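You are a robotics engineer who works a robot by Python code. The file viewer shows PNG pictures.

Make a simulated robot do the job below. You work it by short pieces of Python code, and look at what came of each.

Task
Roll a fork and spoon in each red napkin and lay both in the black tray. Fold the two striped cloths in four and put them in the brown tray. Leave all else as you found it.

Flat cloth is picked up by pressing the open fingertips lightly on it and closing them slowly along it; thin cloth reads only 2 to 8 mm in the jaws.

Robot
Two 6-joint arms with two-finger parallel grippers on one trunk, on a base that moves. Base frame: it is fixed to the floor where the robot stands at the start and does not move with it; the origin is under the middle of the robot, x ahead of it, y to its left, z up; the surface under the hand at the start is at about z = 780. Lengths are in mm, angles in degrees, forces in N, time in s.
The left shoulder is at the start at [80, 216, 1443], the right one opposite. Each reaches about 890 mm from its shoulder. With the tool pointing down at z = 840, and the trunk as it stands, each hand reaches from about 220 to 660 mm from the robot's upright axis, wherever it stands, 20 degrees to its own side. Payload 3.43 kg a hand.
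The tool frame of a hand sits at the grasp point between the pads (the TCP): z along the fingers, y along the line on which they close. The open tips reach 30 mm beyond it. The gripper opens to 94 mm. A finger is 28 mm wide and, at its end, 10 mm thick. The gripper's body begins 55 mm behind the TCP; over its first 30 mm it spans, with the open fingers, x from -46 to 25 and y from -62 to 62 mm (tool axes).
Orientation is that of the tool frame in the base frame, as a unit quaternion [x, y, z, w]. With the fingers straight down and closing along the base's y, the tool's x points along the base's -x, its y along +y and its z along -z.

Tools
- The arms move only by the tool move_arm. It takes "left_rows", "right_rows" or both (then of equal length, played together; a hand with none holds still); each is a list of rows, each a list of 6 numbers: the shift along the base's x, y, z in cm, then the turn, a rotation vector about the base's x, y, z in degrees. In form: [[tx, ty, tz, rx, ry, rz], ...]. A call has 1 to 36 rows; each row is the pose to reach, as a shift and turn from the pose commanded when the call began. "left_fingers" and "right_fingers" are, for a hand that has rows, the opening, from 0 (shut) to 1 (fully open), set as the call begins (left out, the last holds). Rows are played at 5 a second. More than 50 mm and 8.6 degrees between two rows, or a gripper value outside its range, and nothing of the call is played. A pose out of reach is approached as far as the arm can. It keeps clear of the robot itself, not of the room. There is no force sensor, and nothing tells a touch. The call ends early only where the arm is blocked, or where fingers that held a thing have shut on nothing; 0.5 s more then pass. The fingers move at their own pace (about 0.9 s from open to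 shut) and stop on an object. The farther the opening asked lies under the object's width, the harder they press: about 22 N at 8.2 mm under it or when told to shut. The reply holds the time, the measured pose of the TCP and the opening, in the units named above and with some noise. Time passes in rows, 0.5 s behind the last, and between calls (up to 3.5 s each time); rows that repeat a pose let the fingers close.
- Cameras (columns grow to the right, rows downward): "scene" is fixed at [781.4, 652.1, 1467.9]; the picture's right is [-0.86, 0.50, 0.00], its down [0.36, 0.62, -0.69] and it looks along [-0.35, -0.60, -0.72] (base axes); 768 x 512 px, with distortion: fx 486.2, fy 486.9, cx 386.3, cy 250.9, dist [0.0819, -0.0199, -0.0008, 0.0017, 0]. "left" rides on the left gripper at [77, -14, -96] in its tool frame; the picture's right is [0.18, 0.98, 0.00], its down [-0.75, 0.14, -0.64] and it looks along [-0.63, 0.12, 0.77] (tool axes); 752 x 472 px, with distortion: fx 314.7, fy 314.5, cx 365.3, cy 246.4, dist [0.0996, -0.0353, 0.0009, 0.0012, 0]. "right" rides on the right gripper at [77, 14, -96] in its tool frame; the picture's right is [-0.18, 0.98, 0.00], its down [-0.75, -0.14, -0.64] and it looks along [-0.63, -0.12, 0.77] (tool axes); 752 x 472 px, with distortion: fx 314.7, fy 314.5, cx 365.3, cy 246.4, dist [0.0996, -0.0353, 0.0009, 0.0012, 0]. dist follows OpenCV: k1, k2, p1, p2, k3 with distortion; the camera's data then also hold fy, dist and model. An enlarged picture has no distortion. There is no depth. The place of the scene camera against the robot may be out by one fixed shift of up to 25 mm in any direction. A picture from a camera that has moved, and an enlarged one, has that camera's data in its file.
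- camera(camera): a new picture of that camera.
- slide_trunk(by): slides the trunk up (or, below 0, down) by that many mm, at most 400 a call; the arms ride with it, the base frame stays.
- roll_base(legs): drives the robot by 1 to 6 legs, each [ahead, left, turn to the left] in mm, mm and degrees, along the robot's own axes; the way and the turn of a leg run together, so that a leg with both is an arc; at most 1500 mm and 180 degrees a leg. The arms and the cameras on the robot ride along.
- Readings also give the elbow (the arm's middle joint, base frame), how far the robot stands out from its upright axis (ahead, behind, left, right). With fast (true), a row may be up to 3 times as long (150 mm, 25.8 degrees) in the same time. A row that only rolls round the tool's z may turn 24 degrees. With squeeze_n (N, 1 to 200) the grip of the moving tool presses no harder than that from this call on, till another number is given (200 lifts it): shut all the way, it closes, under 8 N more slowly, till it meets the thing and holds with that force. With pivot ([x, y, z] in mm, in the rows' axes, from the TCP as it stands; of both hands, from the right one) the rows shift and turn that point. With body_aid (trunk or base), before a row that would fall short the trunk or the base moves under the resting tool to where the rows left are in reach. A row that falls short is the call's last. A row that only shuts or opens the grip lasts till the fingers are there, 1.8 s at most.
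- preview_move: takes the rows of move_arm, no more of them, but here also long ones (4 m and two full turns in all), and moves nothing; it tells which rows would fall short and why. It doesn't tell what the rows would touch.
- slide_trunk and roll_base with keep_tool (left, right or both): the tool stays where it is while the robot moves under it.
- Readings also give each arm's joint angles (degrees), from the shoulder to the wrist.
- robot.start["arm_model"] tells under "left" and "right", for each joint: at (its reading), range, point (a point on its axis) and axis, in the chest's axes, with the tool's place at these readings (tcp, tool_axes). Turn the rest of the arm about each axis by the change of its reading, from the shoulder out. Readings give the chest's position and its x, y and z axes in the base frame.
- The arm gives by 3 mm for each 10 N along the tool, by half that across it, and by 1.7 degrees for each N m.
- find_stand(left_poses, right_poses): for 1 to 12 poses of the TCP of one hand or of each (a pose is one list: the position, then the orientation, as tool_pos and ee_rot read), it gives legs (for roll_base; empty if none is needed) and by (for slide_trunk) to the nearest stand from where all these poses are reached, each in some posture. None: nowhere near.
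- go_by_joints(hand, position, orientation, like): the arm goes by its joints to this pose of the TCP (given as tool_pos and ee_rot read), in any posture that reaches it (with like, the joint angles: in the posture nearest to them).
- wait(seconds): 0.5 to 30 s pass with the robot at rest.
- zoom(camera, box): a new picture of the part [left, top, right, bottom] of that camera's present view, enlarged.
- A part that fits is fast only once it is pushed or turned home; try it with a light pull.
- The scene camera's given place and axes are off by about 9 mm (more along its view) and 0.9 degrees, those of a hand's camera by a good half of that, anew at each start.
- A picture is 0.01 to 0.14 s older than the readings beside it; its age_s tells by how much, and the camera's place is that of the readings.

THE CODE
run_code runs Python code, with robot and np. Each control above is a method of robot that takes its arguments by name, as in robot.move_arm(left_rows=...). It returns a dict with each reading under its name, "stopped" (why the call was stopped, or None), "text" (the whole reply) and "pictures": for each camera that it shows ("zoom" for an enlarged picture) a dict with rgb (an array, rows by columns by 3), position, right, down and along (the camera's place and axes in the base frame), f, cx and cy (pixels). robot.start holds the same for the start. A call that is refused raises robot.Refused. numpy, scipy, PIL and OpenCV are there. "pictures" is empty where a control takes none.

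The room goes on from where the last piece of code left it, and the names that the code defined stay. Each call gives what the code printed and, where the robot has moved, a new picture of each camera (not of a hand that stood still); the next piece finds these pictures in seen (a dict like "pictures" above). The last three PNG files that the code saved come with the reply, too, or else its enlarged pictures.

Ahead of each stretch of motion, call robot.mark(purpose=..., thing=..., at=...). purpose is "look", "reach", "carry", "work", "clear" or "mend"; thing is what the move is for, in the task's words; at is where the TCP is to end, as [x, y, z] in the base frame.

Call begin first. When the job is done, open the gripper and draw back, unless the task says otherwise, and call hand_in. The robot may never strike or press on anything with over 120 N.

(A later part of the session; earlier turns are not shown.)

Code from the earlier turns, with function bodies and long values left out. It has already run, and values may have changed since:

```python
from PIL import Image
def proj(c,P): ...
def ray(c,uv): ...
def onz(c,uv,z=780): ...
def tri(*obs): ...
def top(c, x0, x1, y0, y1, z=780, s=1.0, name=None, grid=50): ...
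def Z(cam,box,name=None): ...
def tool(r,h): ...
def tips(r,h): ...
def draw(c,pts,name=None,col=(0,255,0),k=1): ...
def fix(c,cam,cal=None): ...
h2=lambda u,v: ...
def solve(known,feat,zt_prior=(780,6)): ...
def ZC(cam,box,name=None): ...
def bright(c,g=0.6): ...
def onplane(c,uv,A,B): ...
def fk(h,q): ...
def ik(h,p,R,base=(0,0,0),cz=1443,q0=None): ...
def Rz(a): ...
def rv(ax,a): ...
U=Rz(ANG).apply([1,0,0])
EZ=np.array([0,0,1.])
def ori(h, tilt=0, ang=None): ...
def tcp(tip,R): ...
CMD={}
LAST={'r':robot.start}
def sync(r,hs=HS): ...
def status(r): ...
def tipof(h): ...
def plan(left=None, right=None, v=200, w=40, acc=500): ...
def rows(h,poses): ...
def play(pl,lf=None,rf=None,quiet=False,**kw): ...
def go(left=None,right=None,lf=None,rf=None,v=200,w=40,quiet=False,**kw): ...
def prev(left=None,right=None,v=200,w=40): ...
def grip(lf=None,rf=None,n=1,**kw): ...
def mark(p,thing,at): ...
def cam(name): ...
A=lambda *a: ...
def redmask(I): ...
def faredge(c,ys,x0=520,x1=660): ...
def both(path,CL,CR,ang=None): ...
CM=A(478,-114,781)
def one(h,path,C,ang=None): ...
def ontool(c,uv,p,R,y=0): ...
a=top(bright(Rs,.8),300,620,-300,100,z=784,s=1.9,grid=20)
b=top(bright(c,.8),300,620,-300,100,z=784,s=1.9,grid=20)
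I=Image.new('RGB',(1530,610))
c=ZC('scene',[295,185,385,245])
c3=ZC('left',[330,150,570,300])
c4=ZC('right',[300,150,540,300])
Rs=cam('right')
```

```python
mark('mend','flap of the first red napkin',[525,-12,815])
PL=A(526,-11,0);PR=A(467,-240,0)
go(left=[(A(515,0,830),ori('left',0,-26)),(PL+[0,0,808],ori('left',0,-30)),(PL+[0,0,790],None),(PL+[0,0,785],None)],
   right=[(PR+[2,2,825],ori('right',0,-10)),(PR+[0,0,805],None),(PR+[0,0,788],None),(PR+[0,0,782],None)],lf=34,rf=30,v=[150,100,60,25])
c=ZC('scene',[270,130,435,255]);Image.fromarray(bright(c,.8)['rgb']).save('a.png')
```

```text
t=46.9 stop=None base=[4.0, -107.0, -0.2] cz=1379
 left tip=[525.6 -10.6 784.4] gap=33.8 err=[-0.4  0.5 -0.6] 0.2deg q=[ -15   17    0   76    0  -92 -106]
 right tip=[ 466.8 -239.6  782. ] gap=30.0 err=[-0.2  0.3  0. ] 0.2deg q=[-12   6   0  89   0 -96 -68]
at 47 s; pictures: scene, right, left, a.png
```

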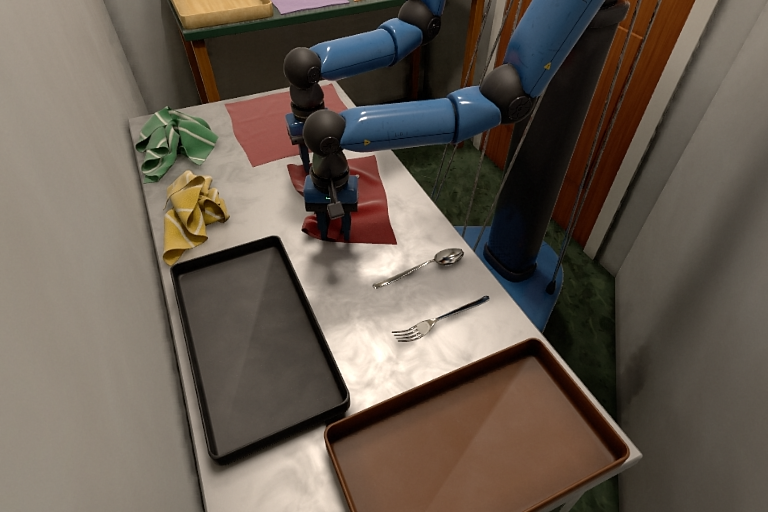

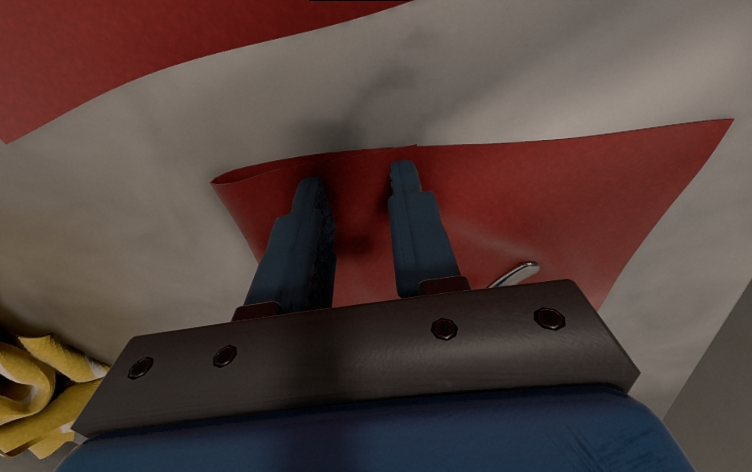

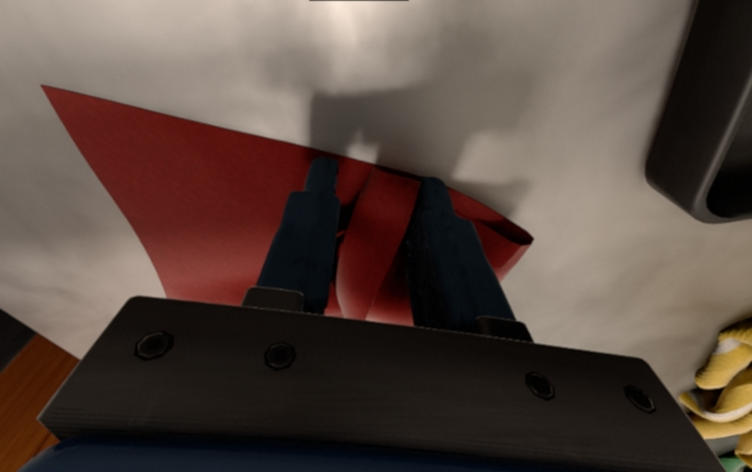

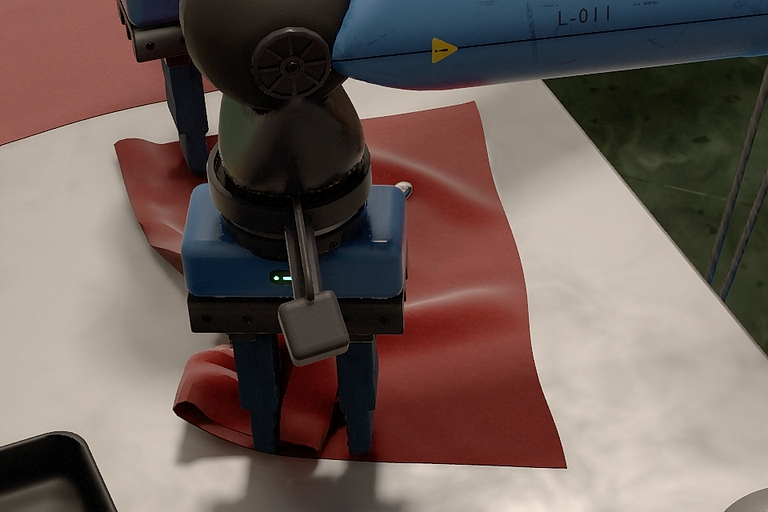

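```python
mark('mend','flap of the first red napkin',[530,-5,845])
grip(lf=0,rf=0,squeeze_n=15)
go(left=[(tipof('left')+[3,2,30],None)],right=[(tipof('right')+[8,0,32],None)],v=70,squeeze_n=200)
c=ZC('scene',[270,130,435,255]);Image.fromarray(bright(c,.8)['rgb']).save('a.png')
```

```text
t=49.2 stop=None base=[4.0, -107.0, -0.2] cz=1379
 left tip=[525.6 -10.9 784.3] gap=2.4 err=[-0.5  0.2 -0.7] 0.3deg q=[ -15   17    0   76    0  -92 -106]
 right tip=[ 466.6 -239.2  782. ] gap=1.9 err=[-0.4  0.7  0. ] 0.2deg q=[-13   6   0  89   0 -96 -67]
t=50.5 stop=None base=[4.0, -107.0, -0.2] cz=1379
 left tip=[528.7  -8.9 814.5] gap=2.2 err=[-0.4  0.2 -0.5] 0.3deg q=[ -14   17    0   81    0  -98 -106]
 right tip=[ 474.4 -239.8  813.4] gap=1.8 err=[-0.6  0.2 -0.6] 0.2deg q=[ -12    8    0   93    0 -101  -68]
at 51 s; pictures: scene, right, left, a.png
```

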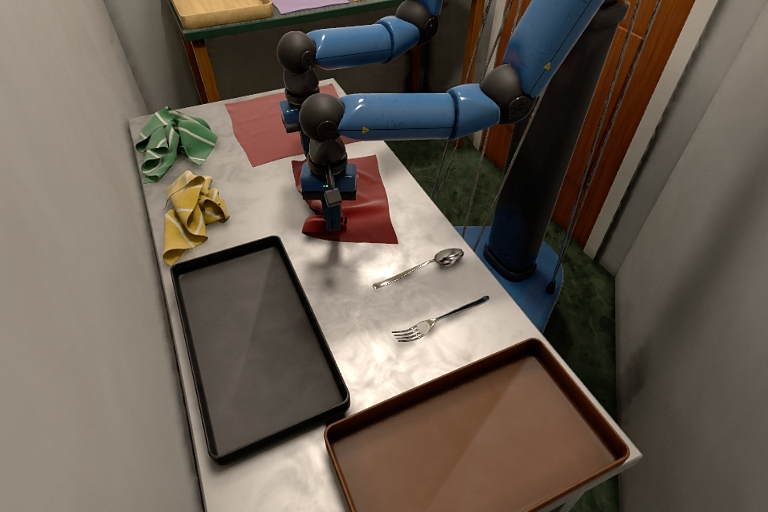

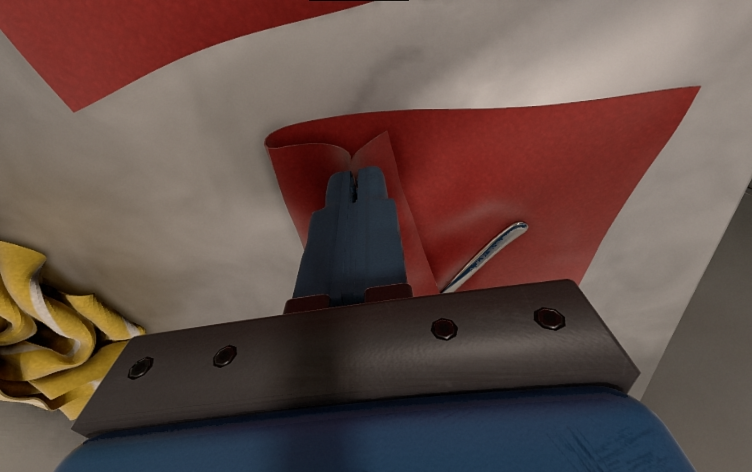

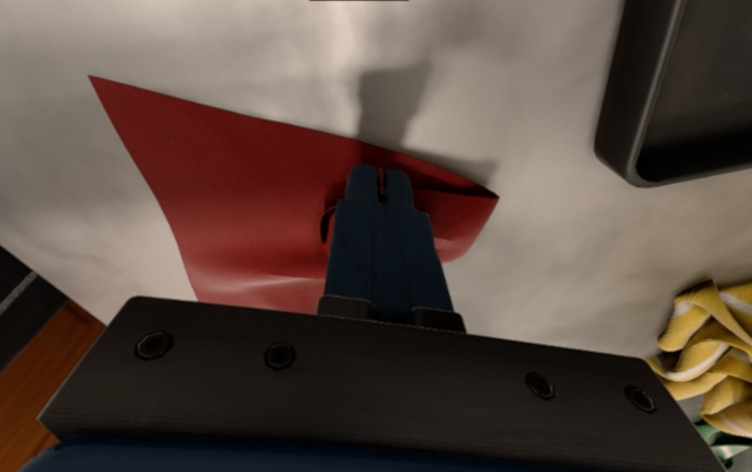

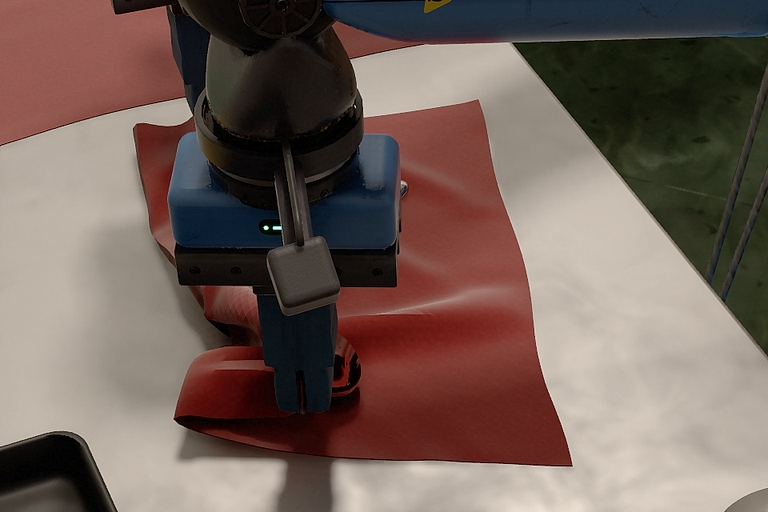

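```python
mark('mend','flap of the first red napkin',[590,-5,905])
go(left=[(A(552,-6,852),ori('left',0,-20)),(A(598,-8,868),ori('left',0,-9))],right=[(A(508,-245,850),None),(A(562,-252,845),ori('right',0,-9))],v=80)
c=ZC('scene',[260,130,440,255]);Image.fromarray(bright(c,.8)['rgb']).save('a.png')
```

```text
t=52.9 stop=None base=[4.0, -107.0, -0.2] cz=1379
 left tip=[597.8  -8.2 867.3] gap=2.2 err=[-0.1 -0.1 -0.7] 0.2deg q=[ -12   30    0   71    0 -100  -87]
 right tip=[ 562.  -251.4  844.2] gap=1.8 err=[ 0.   0.6 -0.8] 0.3deg q=[  -9   22    0   79    0 -101  -72]
at 53 s; pictures: scene, right, left, a.png
```

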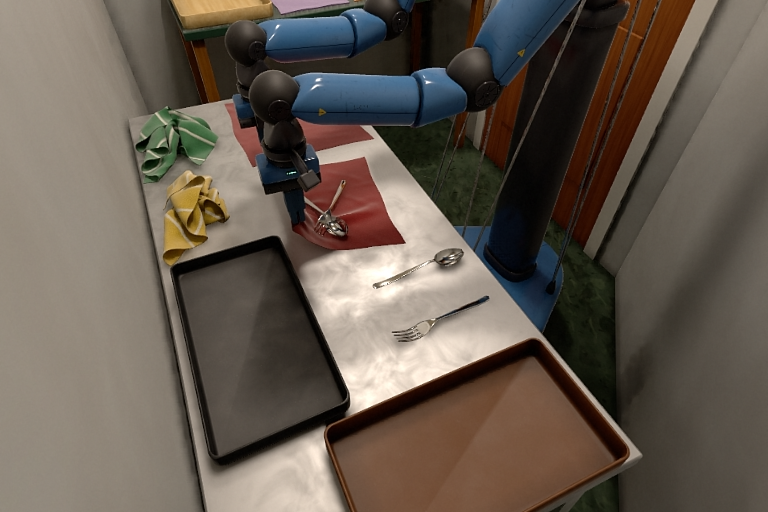

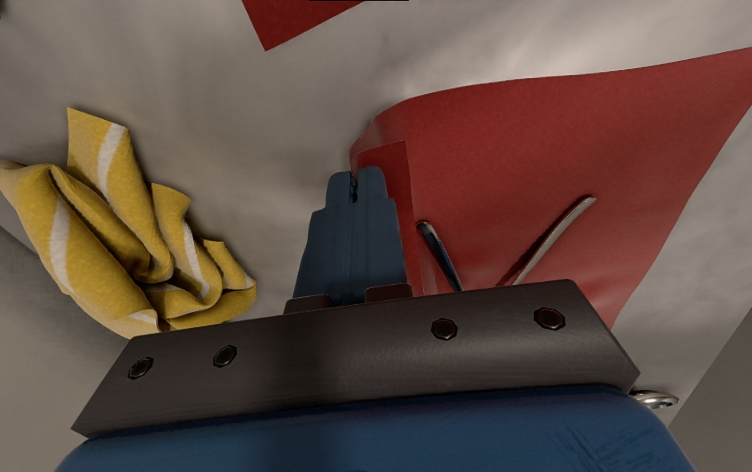

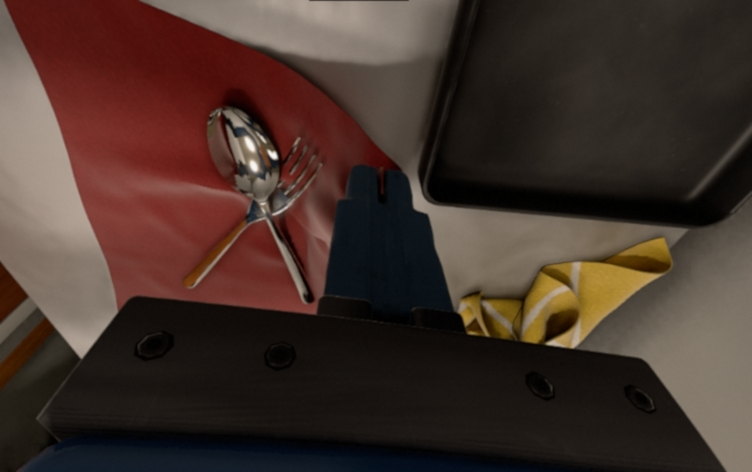

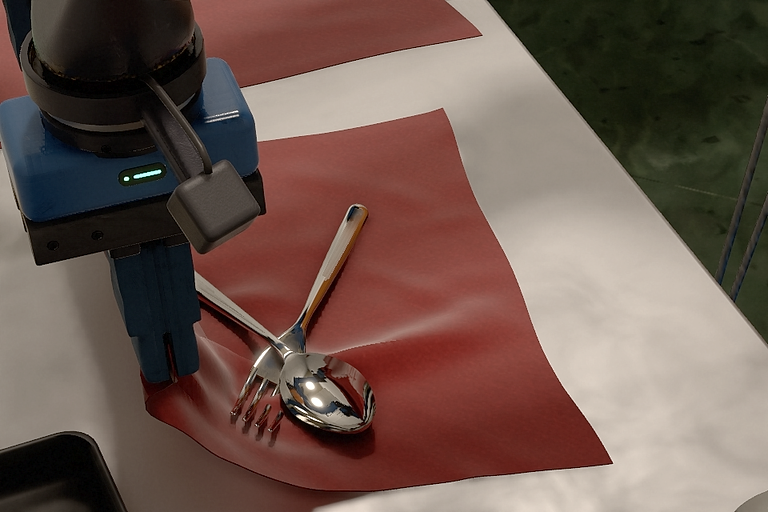

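```python
Ls=cam('left');Rs=cam('right');c=ZC('scene',[285,150,420,255])
a=top(bright(Ls,.8),300,660,-300,100,z=785,s=1.9,grid=20);b=top(bright(c,.8),300,660,-300,100,z=785,s=1.9,grid=20)
I=Image.new('RGB',(1530,690));I.paste(a,(0,0));I.paste(b,(770,0));I.save('a.png')
Image.fromarray(c['rgb']).save('b.png')
c3=ZC('left',[130,90,410,310],'c.png')
```

```text
at 54 s; pictures: a.png, b.png, c.png
```

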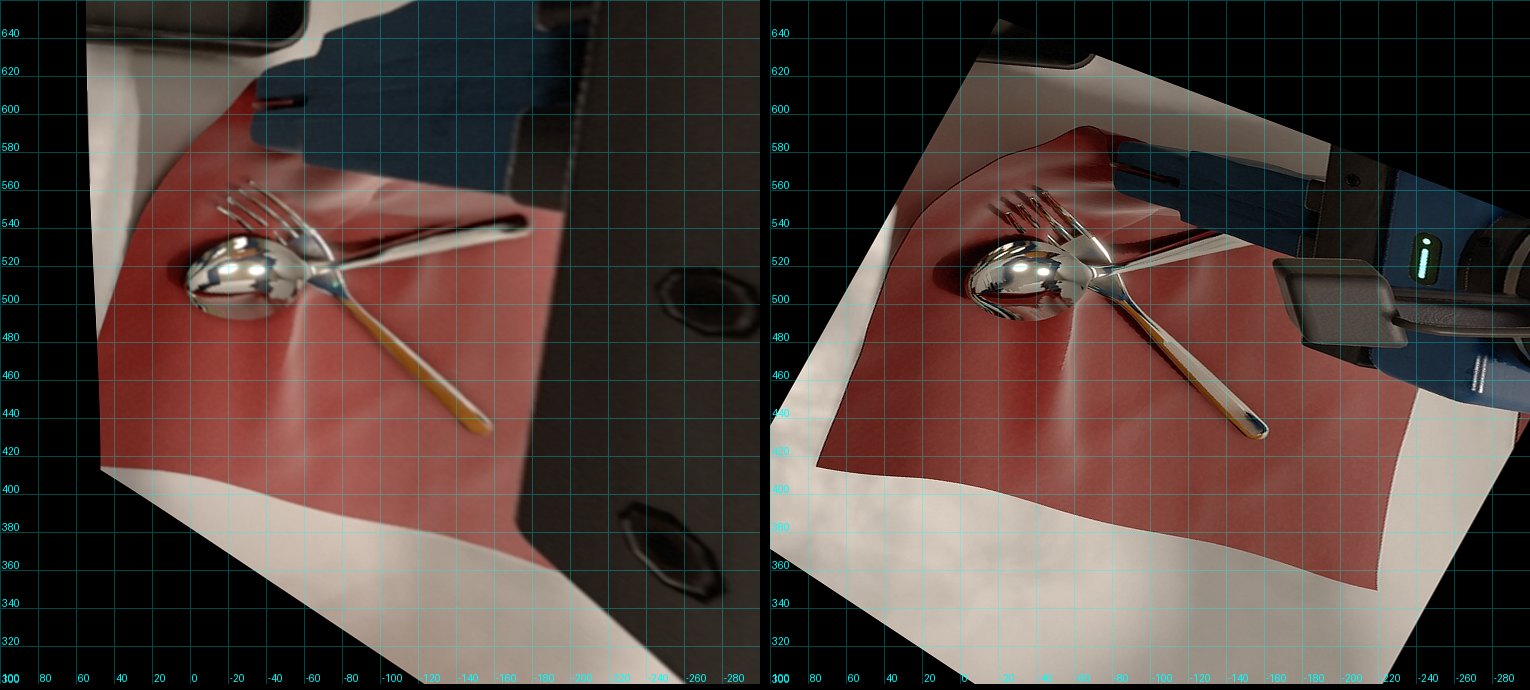

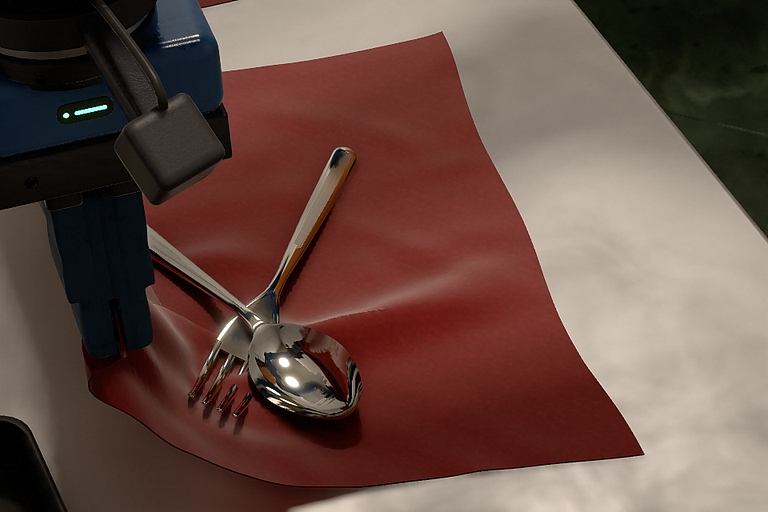

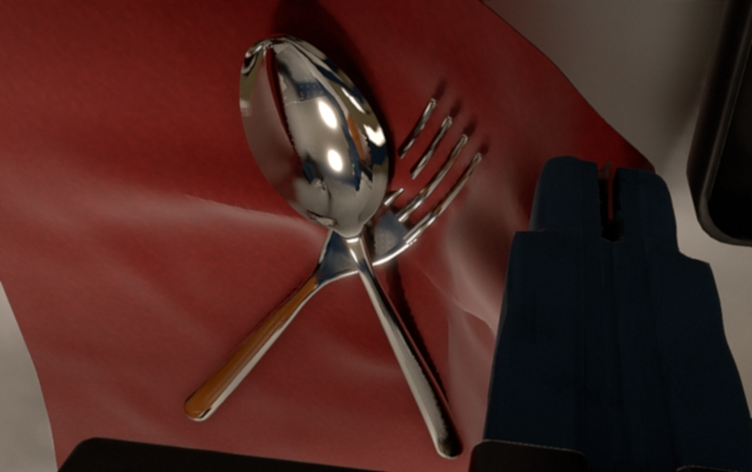

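```python
mark('mend','first red napkin',[660,0,850])
go(left=[(A(635,-4,848),ori('left',4,-12)),(A(660,0,820),ori('left',10,-12))],right=[(A(590,-256,822),ori('right',0,-12)),(A(607,-259,788),ori('right',0,-12))],v=80)
grip(lf=26,rf=26)
go(left=[(A(655,2,852),ori('left',8,-10)),(A(590,-10,862),ori('left',0,0))],right=[(A(600,-259,825),None),(A(520,-250,850),ori('right',0,10))],v=[100,180])
c=ZC('scene',[255,140,435,270]);Image.fromarray(bright(c,.8)['rgb']).save('a.png')
```

```text
t=56.4 stop=None base=[4.0, -107.0, -0.2] cz=1379
 left tip=[659.6  -2.2 818.3] gap=2.2 err=[-0.3 -2.1 -1.6] 0.3deg q=[-10  34   0  54   1 -78 -92]
 right tip=[ 608.  -255.7  788.2] gap=1.8 err=[0.9 3.  0.2] 0.6deg q=[ -7  31   0  54   0 -85 -71]
t=57.4 stop=None base=[4.0, -107.0, -0.2] cz=1379
 left tip=[6.601e+02 2.000e-01 8.188e+02] gap=26.2 err=[ 0.1  0.1 -1.1] 0.3deg q=[-10  34   0  54   0 -78 -92]
 right tip=[ 606.9 -258.4  787.1] gap=25.8 err=[-0.1  0.6 -0.9] 0.1deg q=[ -7  31   0  54   0 -85 -71]
t=59.5 stop=None base=[4.0, -107.0, -0.2] cz=1379
 left tip=[589.7 -10.  861.2] gap=26.2 err=[-0.3 -0.1 -0.8] 0.2deg q=[ -13   28    0   72    0 -100  -77]
 right tip=[ 520.1 -250.   849. ] gap=25.8 err=[ 0.1  0.  -1. ] 0.1deg q=[ -10   15    0   90    0 -105  -90]
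at 59 s; pictures: scene, right, left, a.png
```

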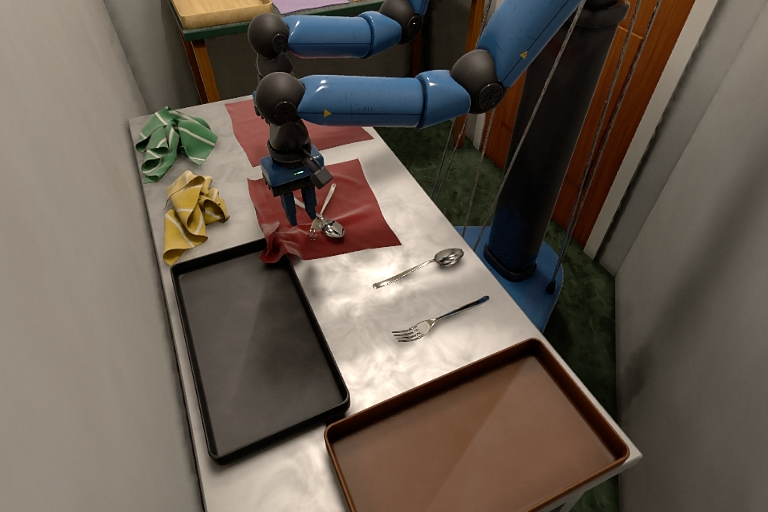

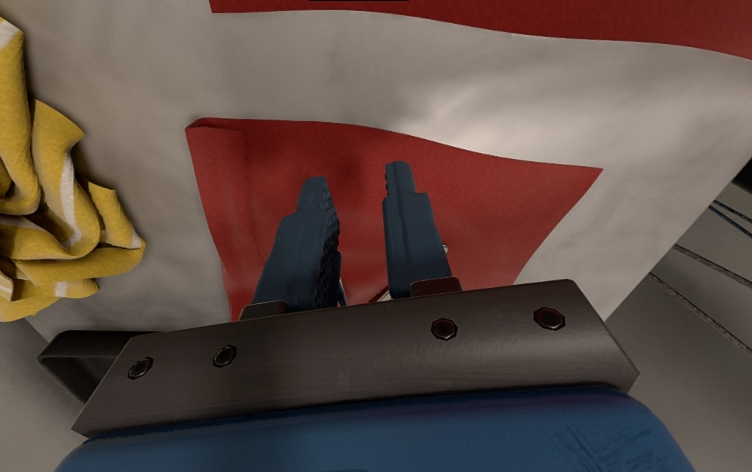

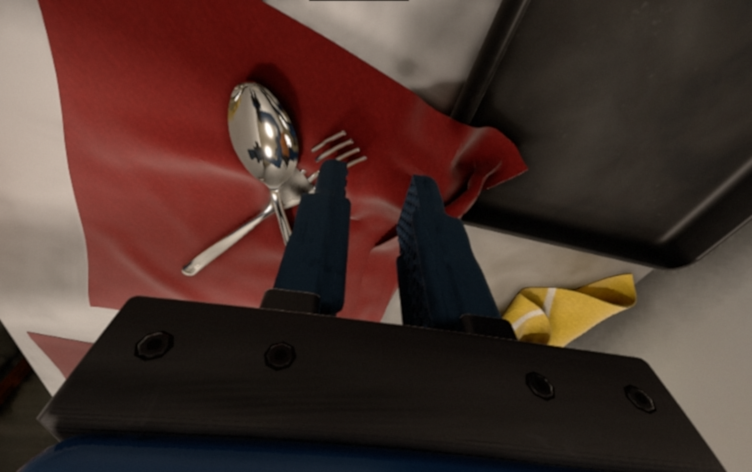

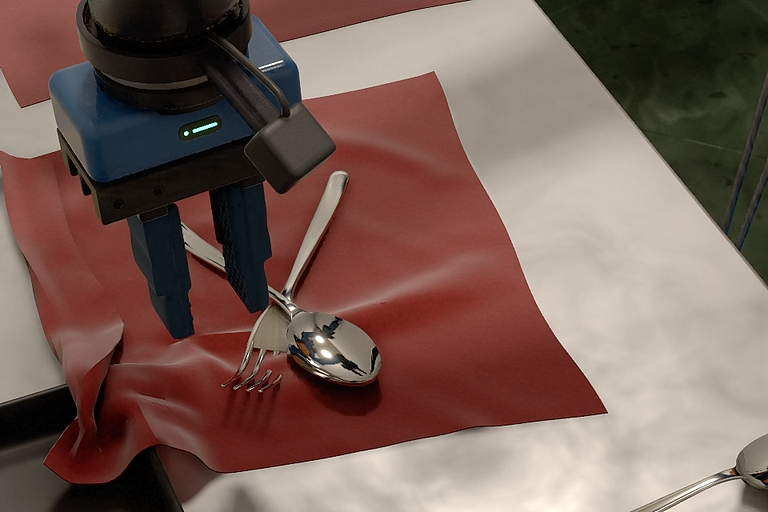

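```python
Ls=cam('left');Rs=cam('right');c=ZC('scene',[285,160,405,250],'b.png')
a=top(bright(Ls,.8),340,620,-260,100,z=790,s=2.1,grid=20);b=top(bright(c,.8),340,620,-260,100,z=790,s=2.1,grid=20)
I=Image.new('RGB',(1530,590));I.paste(a,(0,0));I.paste(b,(770,0));I.save('a.png')
c3=ZC('left',[150,70,410,300],'c.png')
```

```text
at 59 s; pictures: b.png, a.png, c.png
```

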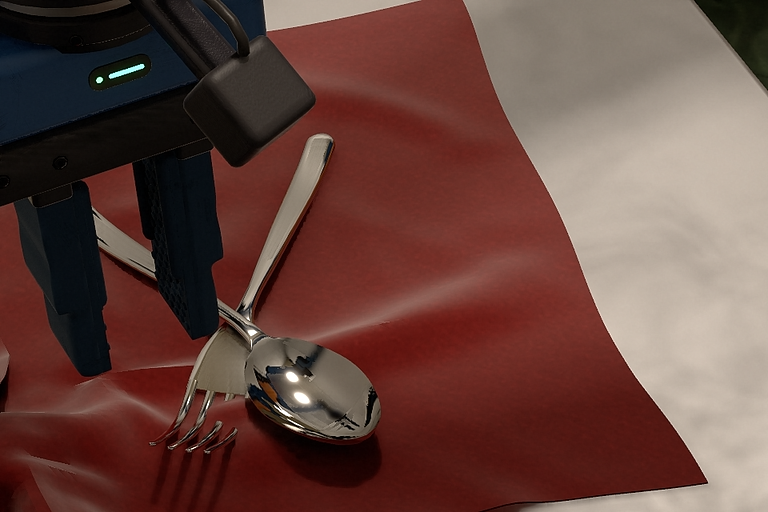

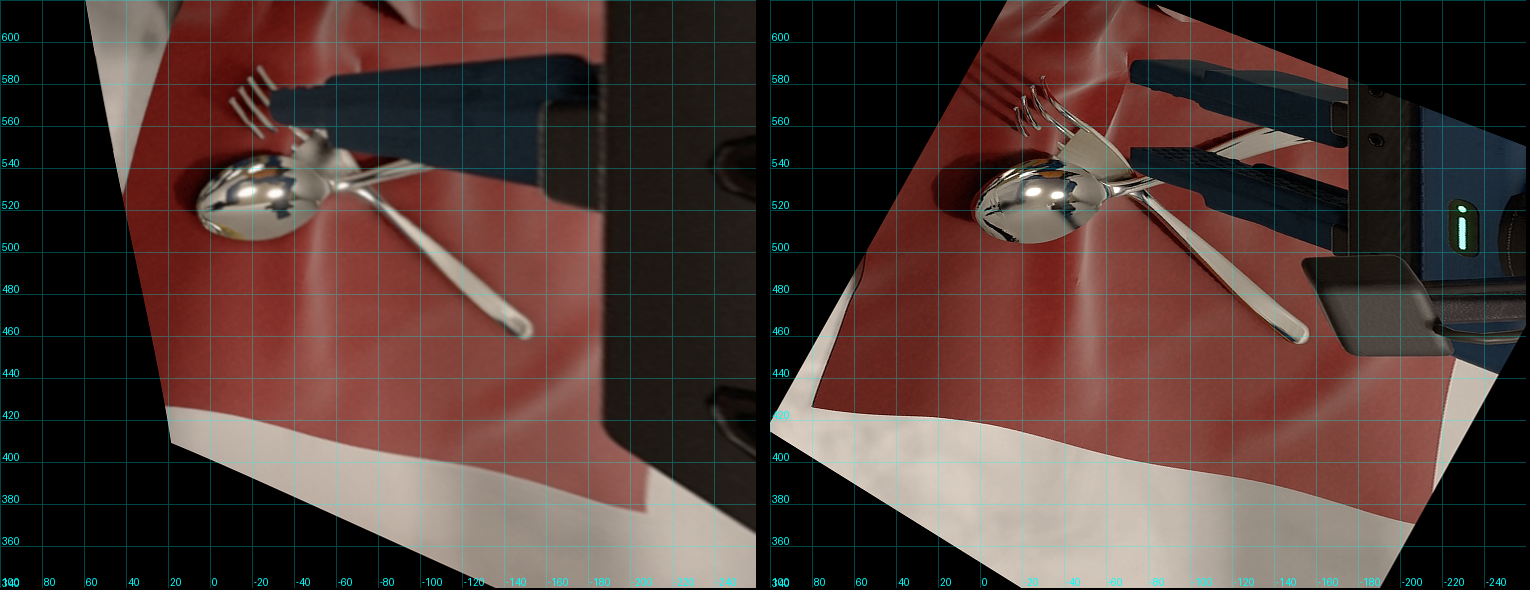

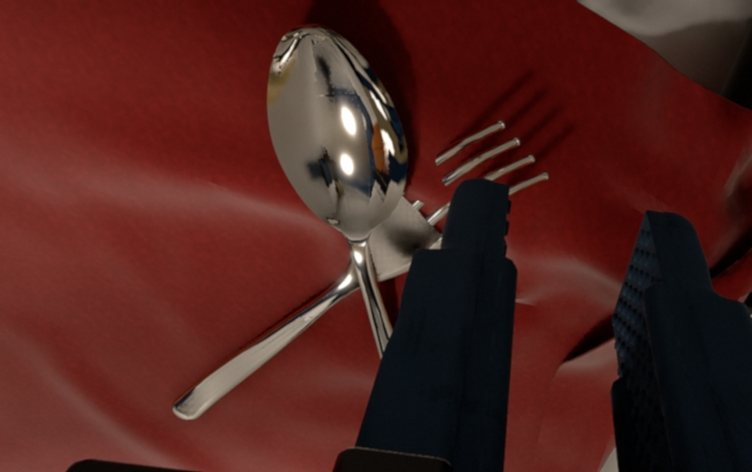

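```python
sn=tri((c,(255,335)),(c3,(358,238)));st=tri((c,(372,432)),(c3,(293,33)));print(sn,st)
fe=tri((c,(322,135)),(c3,(178,412)));ft1=tri((c,(206,451)),(c3,(502,125)));ft2=tri((c,(151,444)),(c3,(547,177)));print(fe,ft1,ft2)
ft=(ft1[0]+ft2[0])/2
print(onplane(c,[(225,311),(150,263),(100,230)],st[0],sn[0]))
print(onplane(c,[(246,308),(262,272),(290,210)],ft,fe[0]),onplane(c3,[(345,285),(300,322),(240,368)],ft,fe[0]))
print(onz(Rs,[(602,169),(186,128)],782),onz(c,[(707,484)],782))
print(np.degrees(np.arctan2(*(st[0]-sn[0])[:2]*[-1,1])),np.degrees(np.arctan2(*(ft-fe[0])[:2]*[-1,1])))
for z in (790,795,800): print(z,onz(c,[(225,311),(150,263),(100,230)],z).tolist(),onz(c3,[(370,290),(386,350)],z).tolist())
```

```text
(array([535. , -46.9, 805.3]), [np.float64(0.1), np.float64(0.1)]) (array([515.1,   3.7, 791.6]), [np.float64(0.3), np.float64(0.3)])
(array([ 462.8, -145.7,  796. ]), [np.float64(1.5), np.float64(1.5)]) (array([572.3,  -6.6, 801.1]), [np.float64(0.2), np.float64(0.2)]) (array([587.1, -19. , 801. ]), [np.float64(0.3), np.float64(0.3)])
[[ 540.2  -60.2  808.5]
 [ 553.8  -94.6  810.4]
 [ 563.  -118.   812.3]]
[[ 528.4  -71.1  796.3]
 [ 515.2  -86.1  796.3]
 [ 491.4 -113.2  796.1]] [[ 529.   -70.5  797.3]
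 [ 514.2  -87.3  799.2]
 [ 491.6 -112.9  798.9]]
[[ 367.7 -225.4  782. ]
 [ 627.  -257.   782. ]] [[422.4  73.9 782. ]]
21.468753302202217 -41.33514051776822
790 [[533.3, -80.0, 790.0], [546.4, -117.6, 790.0], [555.3, -144.0, 790.0]] [[535.8, -76.1, 790.0], [542.0, -102.2, 790.0]]
795 [[535.2, -74.6, 795.0], [548.2, -112.0, 795.0], [557.0, -138.2, 795.0]] [[536.7, -72.6, 795.0], [542.8, -97.9, 795.0]]
800 [[537.1, -69.3, 800.0], [550.0, -106.4, 800.0], [558.7, -132.4, 800.0]] [[537.7, -69.0, 800.0], [543.6, -93.6, 800.0]]
at 59 s; pictures: none, as the robot has not moved
```

```python
mark('mend','spoon on the first red napkin',[545,-94,848])
go(left=[(A(552,-85,838),ori('left',0,14)),(A(545,-94,818),ori('left',0,16))],right=[(A(490,-262,848),ori('right',0,-12))],lf=22,rf=24,v=[160,90])
L2=cam('left');R2=cam('right')
a=top(bright(L2,.8),440,620,-200,30,z=794,s=3.2,grid=10);b=top(bright(R2,.8),440,620,-200,30,z=788,s=3.2,grid=10)
I=Image.new('RGB',(1490,580));I.paste(a,(0,0));I.paste(b,(750,0));I.save('a.png')
```

```text
t=61.3 stop=None base=[4.0, -107.0, -0.2] cz=1379
 left tip=[544.3 -94.3 817.4] gap=22.2 err=[-0.8 -0.3 -0.6] 0.3deg q=[-23  25   0  70   0 -94 -51]
 right tip=[ 489.9 -261.9  847.4] gap=22.8 err=[-0.3  0.1 -0.6] 0.4deg q=[  -9   10    0   97    0 -106  -70]
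at 61 s; pictures: scene, right, left, a.png
```

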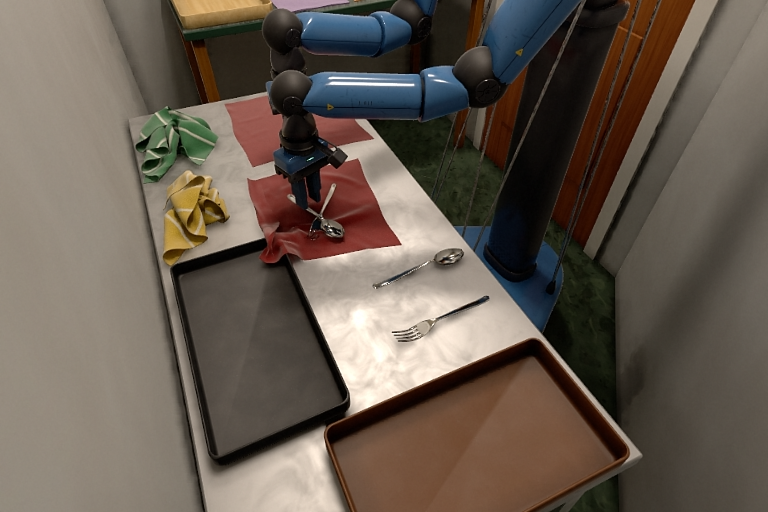

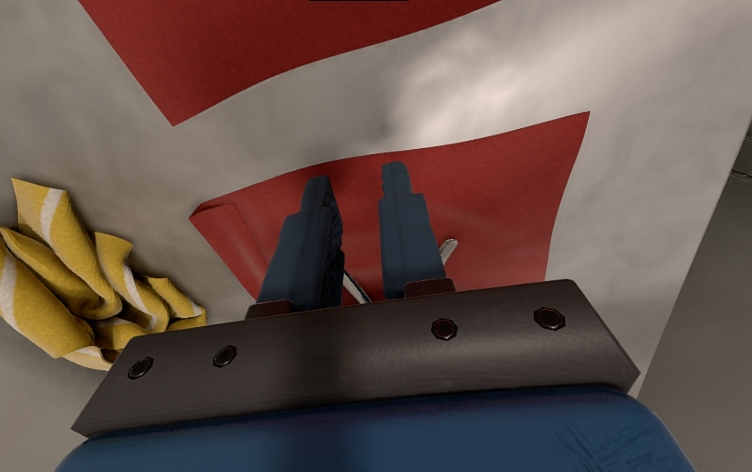

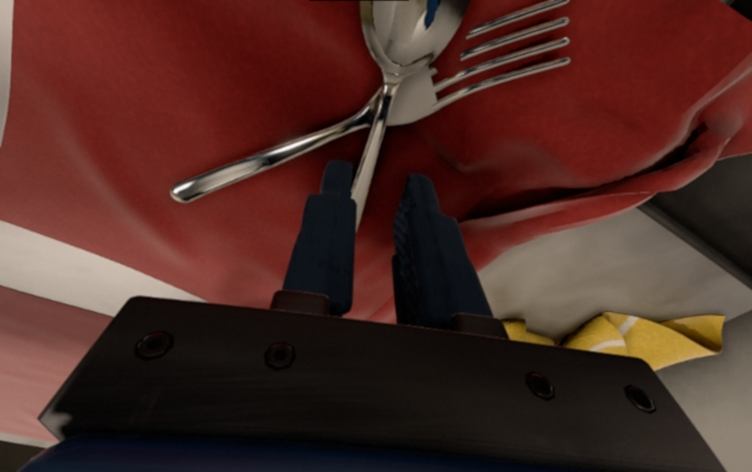

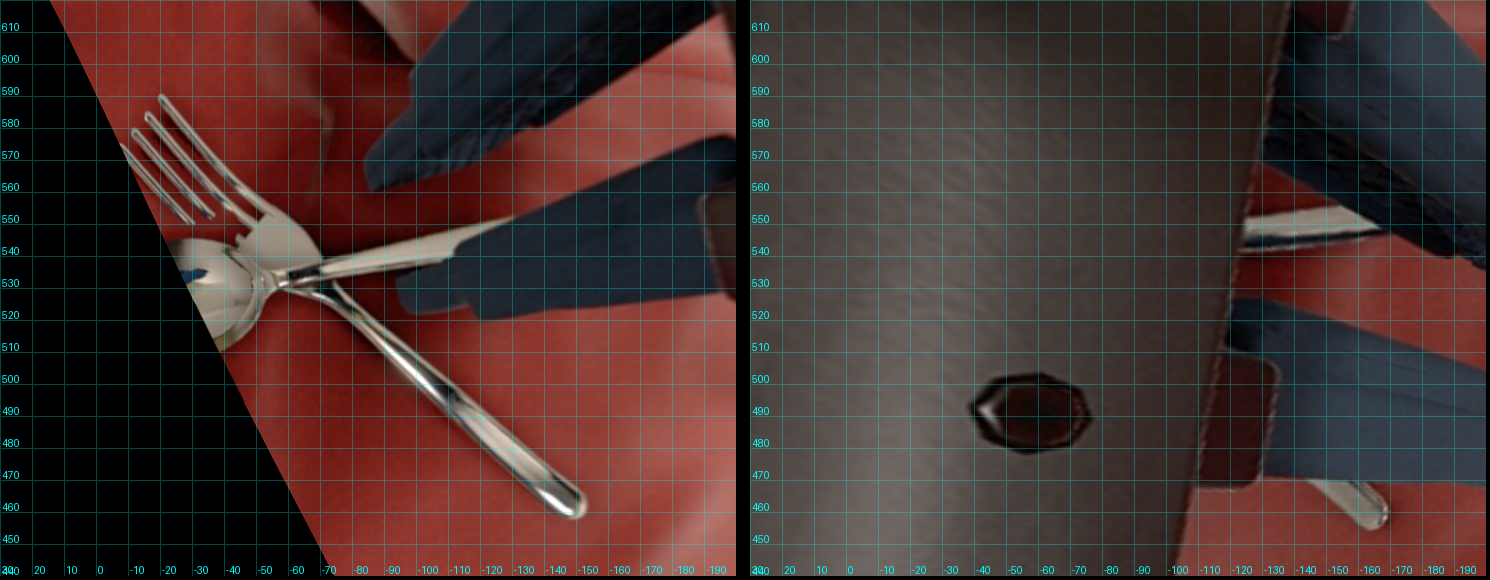

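```python
mark('mend','spoon on the first red napkin',[541.5,-94,817])
go(left=[(A(541.5,-94,800),ori('left',0,13)),(A(541.5,-94,787),None)],v=[70,40])
grip(lf=0)
mark('mend','fork on the first red napkin',[516.5,-88.5,845])
go(left=[(A(541,-93,822),None),(A(525,-20,845),ori('left',0,2)),(A(512,75,845),ori('left',0,-10)),(A(512,80,845),None)],
   right=[(A(490,-260,848),None),(A(492,-215,845),ori('right',0,-24)),(A(512,-98,830),ori('right',0,-40.5)),(A(516.5,-88.5,812),None)],v=[90,180,180,80])
R2=cam('right');top(bright(R2,.8),440,620,-200,30,z=790,s=3.2,grid=10,name='a.png')
```

```text
t=62.7 stop=None base=[3.9, -107.0, -0.2] cz=1379
 left tip=[541.5 -94.1 791.1] gap=22.1 err=[-0.2 -0.1  4.1] 0.3deg q=[-23  25   0  65   0 -89 -54]
 right tip=[ 489.2 -261.6  848. ] gap=22.8 err=[-1.   0.4  0. ] 0.4deg q=[  -9   10    0   96    0 -106  -70]
t=63.4 stop=None base=[4.0, -107.0, -0.2] cz=1379
 left tip=[541.6 -94.6 790.9] gap=6.8 err=[-0.1 -0.6  3.9] 0.3deg q=[-23  25   0  65   0 -89 -54]
 right tip=[ 489.4 -261.9  847.7] gap=22.8 err=[-0.8  0.1 -0.3] 0.4deg q=[  -9   10    0   97    0 -106  -70]
STOPPED time_s: 64.5
left_tool_pos: [539.3, -88.0, 850.5]
left_ee_rot: [0.627, 0.779, 0.001, 0.002]
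left_finger_gap: 0.0
left_joint angles: [-22.9, 23.4, 0.0, 72.4, -0.1, -95.5, -54.6]
left_elbow: [244.0, 37.0, 1061.0]
right_tool_pos: [489.7, -256.9, 877.2]
right_ee_rot: [-0.625, 0.781, -0.002, 0.002]
right_finger_gap: 22.8
right_joint angles: [-9.5, 10.0, 0.0, 96.4, 0.0, -106.1, -67.8]
right_elbow: [178.0, -309.0, 1028.0]
left joints allow a turn about the tool's z of: [110.0, -220.0]
right joints allow a turn about the tool's z of: [240.0, -100.0]
trunk travel left (down, up): [-710.0, 130.0]
robot x, y, heading: [4.0, -107.0, -0.2]
stands out: [590.0, 330.0, 340.0, 350.0]
chest position: [-0.0, -109.5, 1378.5]
chest axes: [[1.0, -0.001, 0.0], [0.001, 1.0, -0.0002], [0.0, 0.0002, 1.0]]
stopped in row 4 (left hand): the held thing left the tool; the commanded pose is now the measured one
t=64.5 stop=stopped in row 4 (left hand): the held thing left the tool; the commanded pose is now the measured one base=[4.0, -107.0, -0.2] cz=1378
 left tip=[539.4 -88.  820.5] gap=0.0 err=[0. 0. 0.] 0.0deg q=[-23  23   0  72   0 -96 -55]
 right tip=[ 489.9 -256.9  847.2] gap=22.8 err=[0. 0. 0.] 0.0deg q=[ -10   10    0   96    0 -106  -68]
Traceback (most recent call last):
  File "code37", line 6, in <module>
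    go(left=[(A(541,-93,822),None),(A(525,-20,845),ori('left',0,2)),(A(512,75,845),ori('left',0,-10)),(A(512,80,845),None)],
    ~~^^^^^^^^^^^^^^^^^^^^^^^^^^^^^^^^^^^^^^^^^^^^^^^^^^^^^^^^^^^^^^^^^^^^^^^^^^^^^^^^^^^^^^^^^^^^^^^^^^^^^^^^^^^^^^^^^^^^^^
  File "code10", line 64, in go
    return play(plan(left,right,v,w),lf,rf,quiet,**kw)
  File "code10", line 58, in play
    print('STOPPED',r['text']);sync(r,list(pl));status(r);raise RuntimeError('stopped')
                                                          ^^^^^^^^^^^^^^^^^^^^^^^^^^^^^
RuntimeError: stopped
at 65 s; pictures: scene, right, left
```

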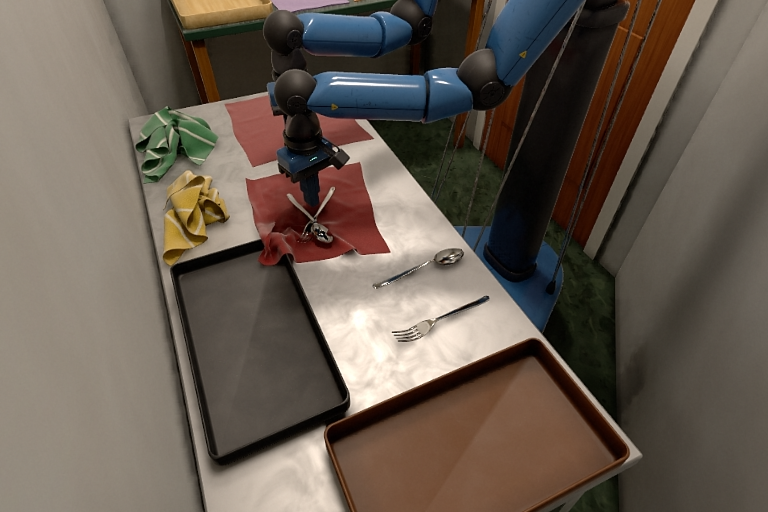

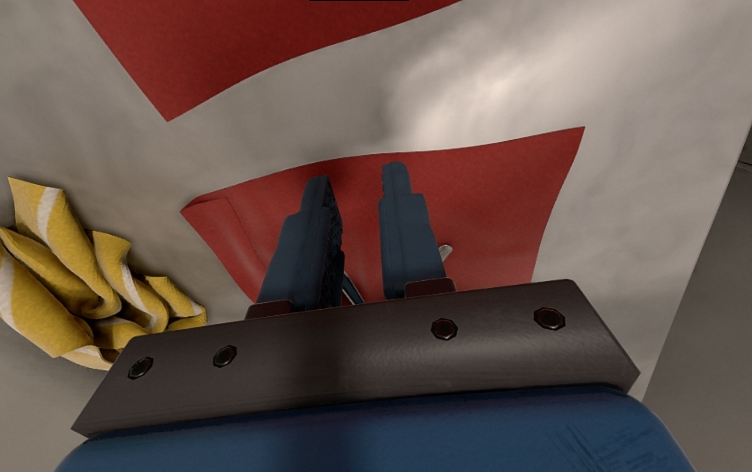

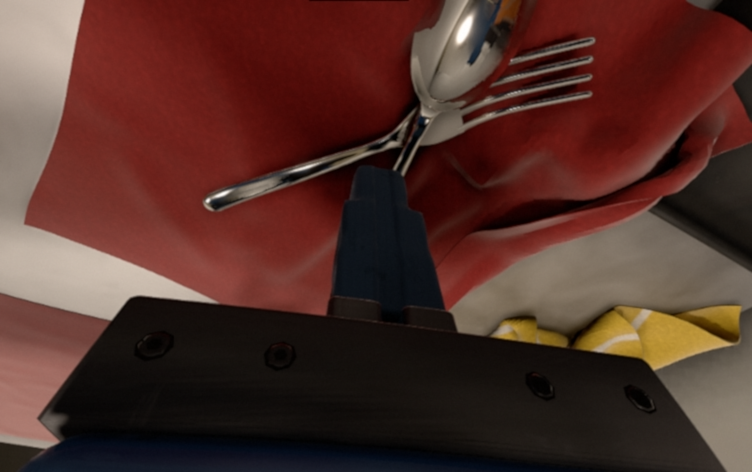

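```python
L3=cam('left');R3=cam('right');c=ZC('scene',[270,165,390,265],'b.png')
a=top(bright(L3,.8),420,650,-200,30,z=790,s=3.2,grid=10);b=top(bright(c,.8),420,650,-200,30,z=790,s=3.2,grid=10)
I=Image.new('RGB',(1490,740));I.paste(a,(0,0));I.paste(b,(750,0));I.save('a.png')
c3=ZC('left',[380,0,620,170],'c.png')
```

```text
at 65 s; pictures: b.png, a.png, c.png
```

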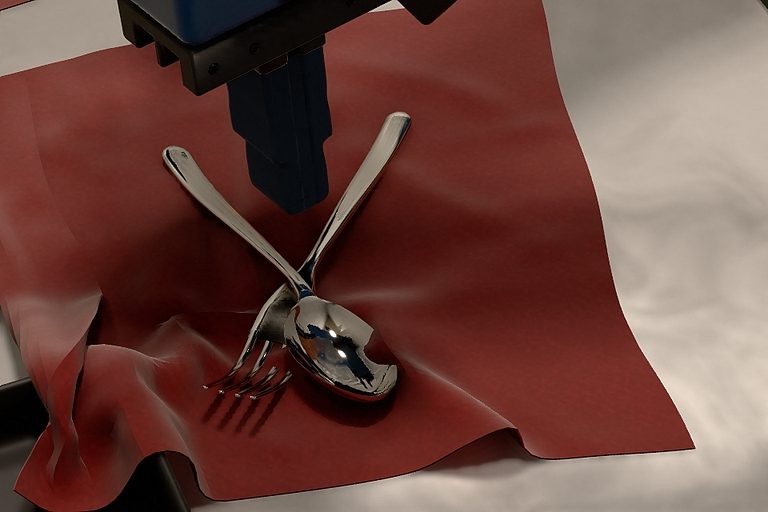

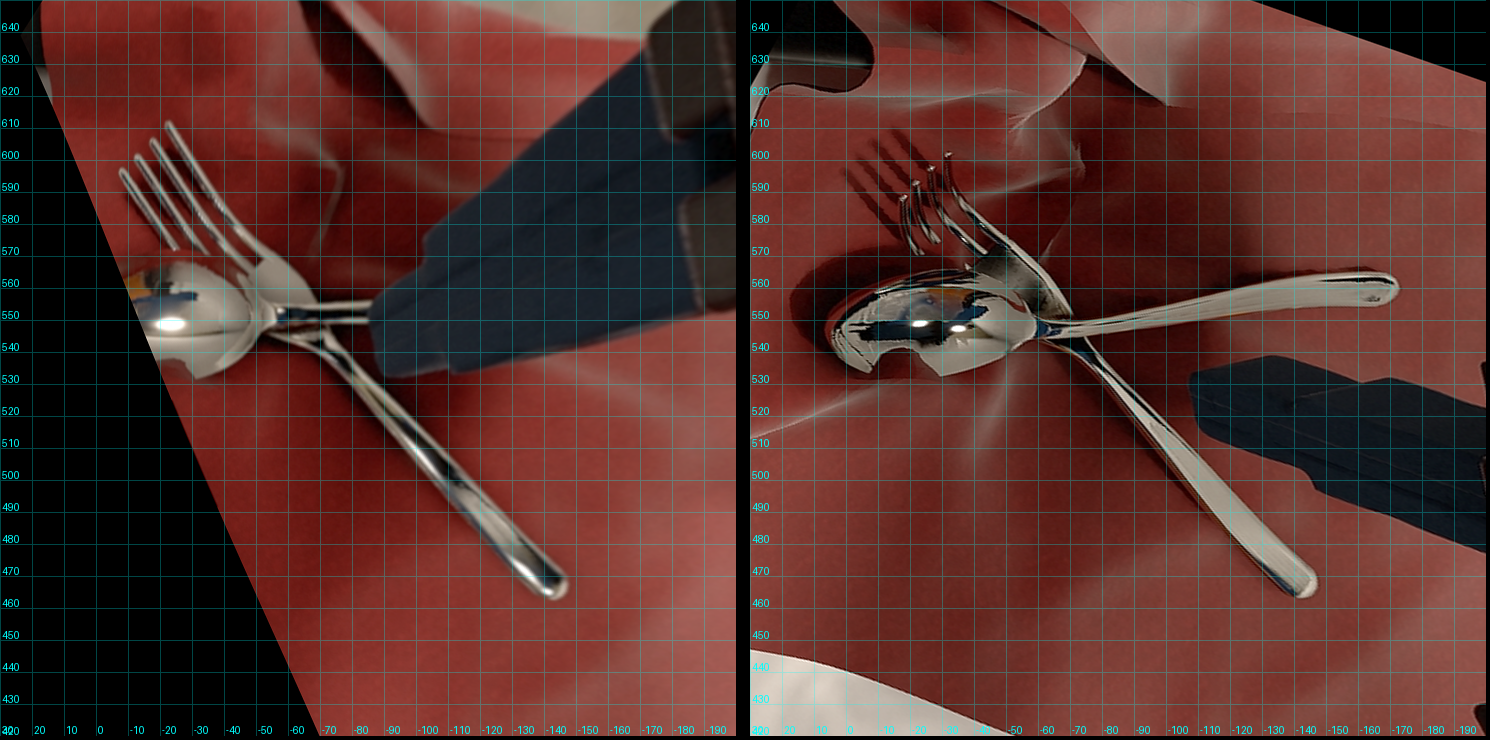

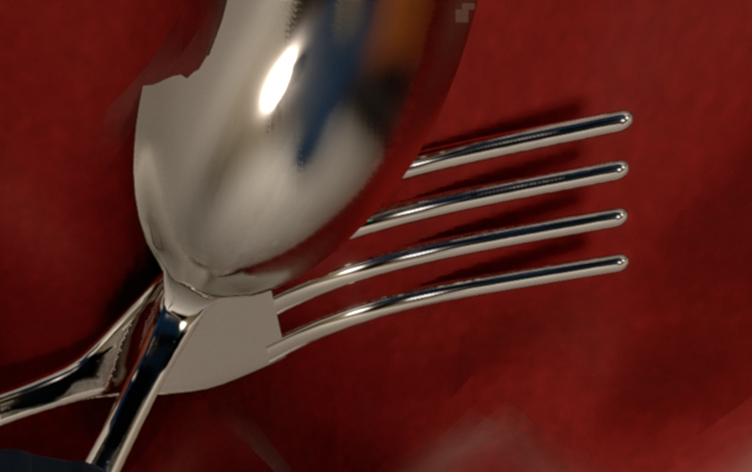

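```python
def zerr(h): return LAST['r'][h+'_tool_pos'][2]-CMD[h][0][2]
mark('mend','spoon on the first red napkin',[553.3,-103,816])
go(left=[(A(551,-101,815),ori('left',0,5)),(A(553.3,-103,802),ori('left',0,4)),(A(553.3,-103,785.8),None)],lf=21,v=[40,40,35])
if zerr('left')<0.6:
    grip(lf=0)
    go(left=[(A(556,-104,818),None)],v=40)
c=ZC('scene',[270,165,390,265],'b.png')
```

```text
t=66.6 stop=None base=[4.0, -107.0, -0.2] cz=1379
 left tip=[ 553.9 -103.1  785.9] gap=21.0 err=[ 0.6 -0.2  0.1] 0.2deg q=[-24  28   0  59   0 -87 -62]
 right tip=[ 490.  -257.4  846.9] gap=22.8 err=[ 0.2 -0.5 -0.3] 0.1deg q=[ -10   10    0   96    0 -106  -68]
t=67.6 stop=None base=[4.0, -107.0, -0.2] cz=1379
 left tip=[ 553.7 -102.8  785.4] gap=8.2 err=[ 0.4  0.1 -0.4] 0.2deg q=[-24  28   0  59   0 -87 -62]
 right tip=[ 490.  -257.4  847. ] gap=22.8 err=[ 0.1 -0.5 -0.2] 0.0deg q=[ -10   10    0   96    0 -106  -68]
t=69.5 stop=None base=[4.0, -107.0, -0.2] cz=1379
 left tip=[ 556.4 -103.8  818. ] gap=2.4 err=[0.4 0.1 0. ] 0.2deg q=[-24  28   0  65   0 -93 -62]
 right tip=[ 490.  -257.4  846.9] gap=22.8 err=[ 0.2 -0.5 -0.3] 0.1deg q=[ -10   10    0   96    0 -106  -68]
at 70 s; pictures: scene, left, b.png
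```

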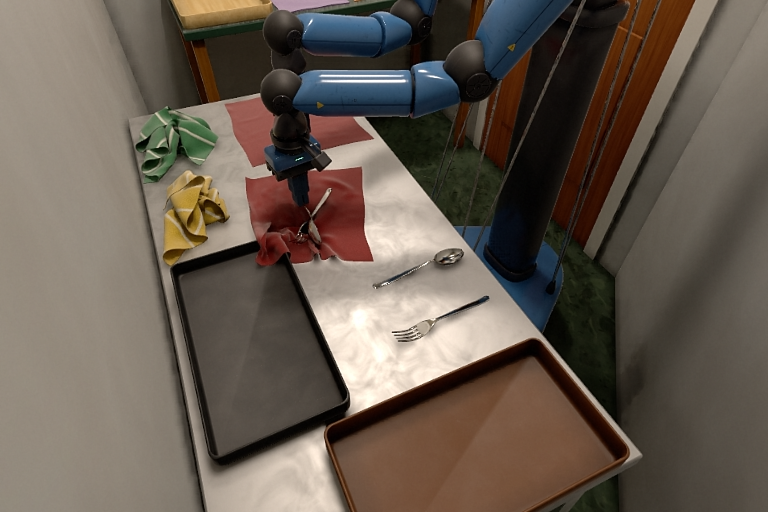

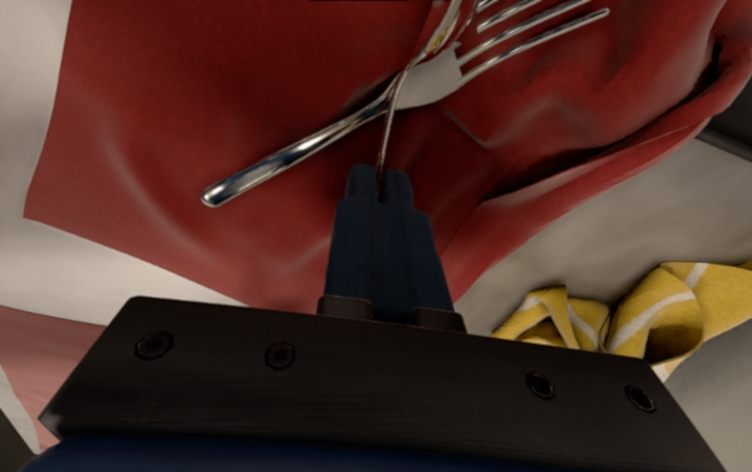

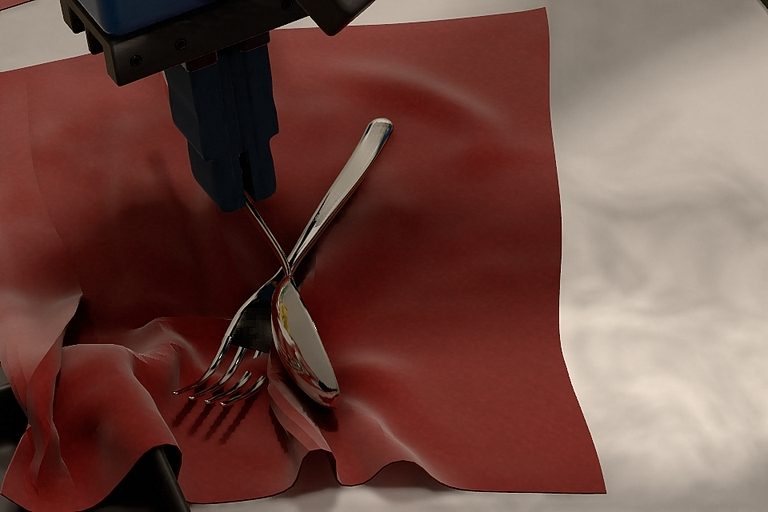

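```python
c=ZC('scene',[292,215,346,265]);Image.fromarray(bright(c,.7)['rgb']).save('a.png')
c3=ZC('left',[370,0,620,157]);Image.fromarray(bright(c3,.7)['rgb']).save('b.png')
c4=ZC('right',[230,170,480,327]);Image.fromarray(bright(c4,.7)['rgb']).save('c.png')
```

```text
at 70 s; pictures: a.png, b.png, c.png
```

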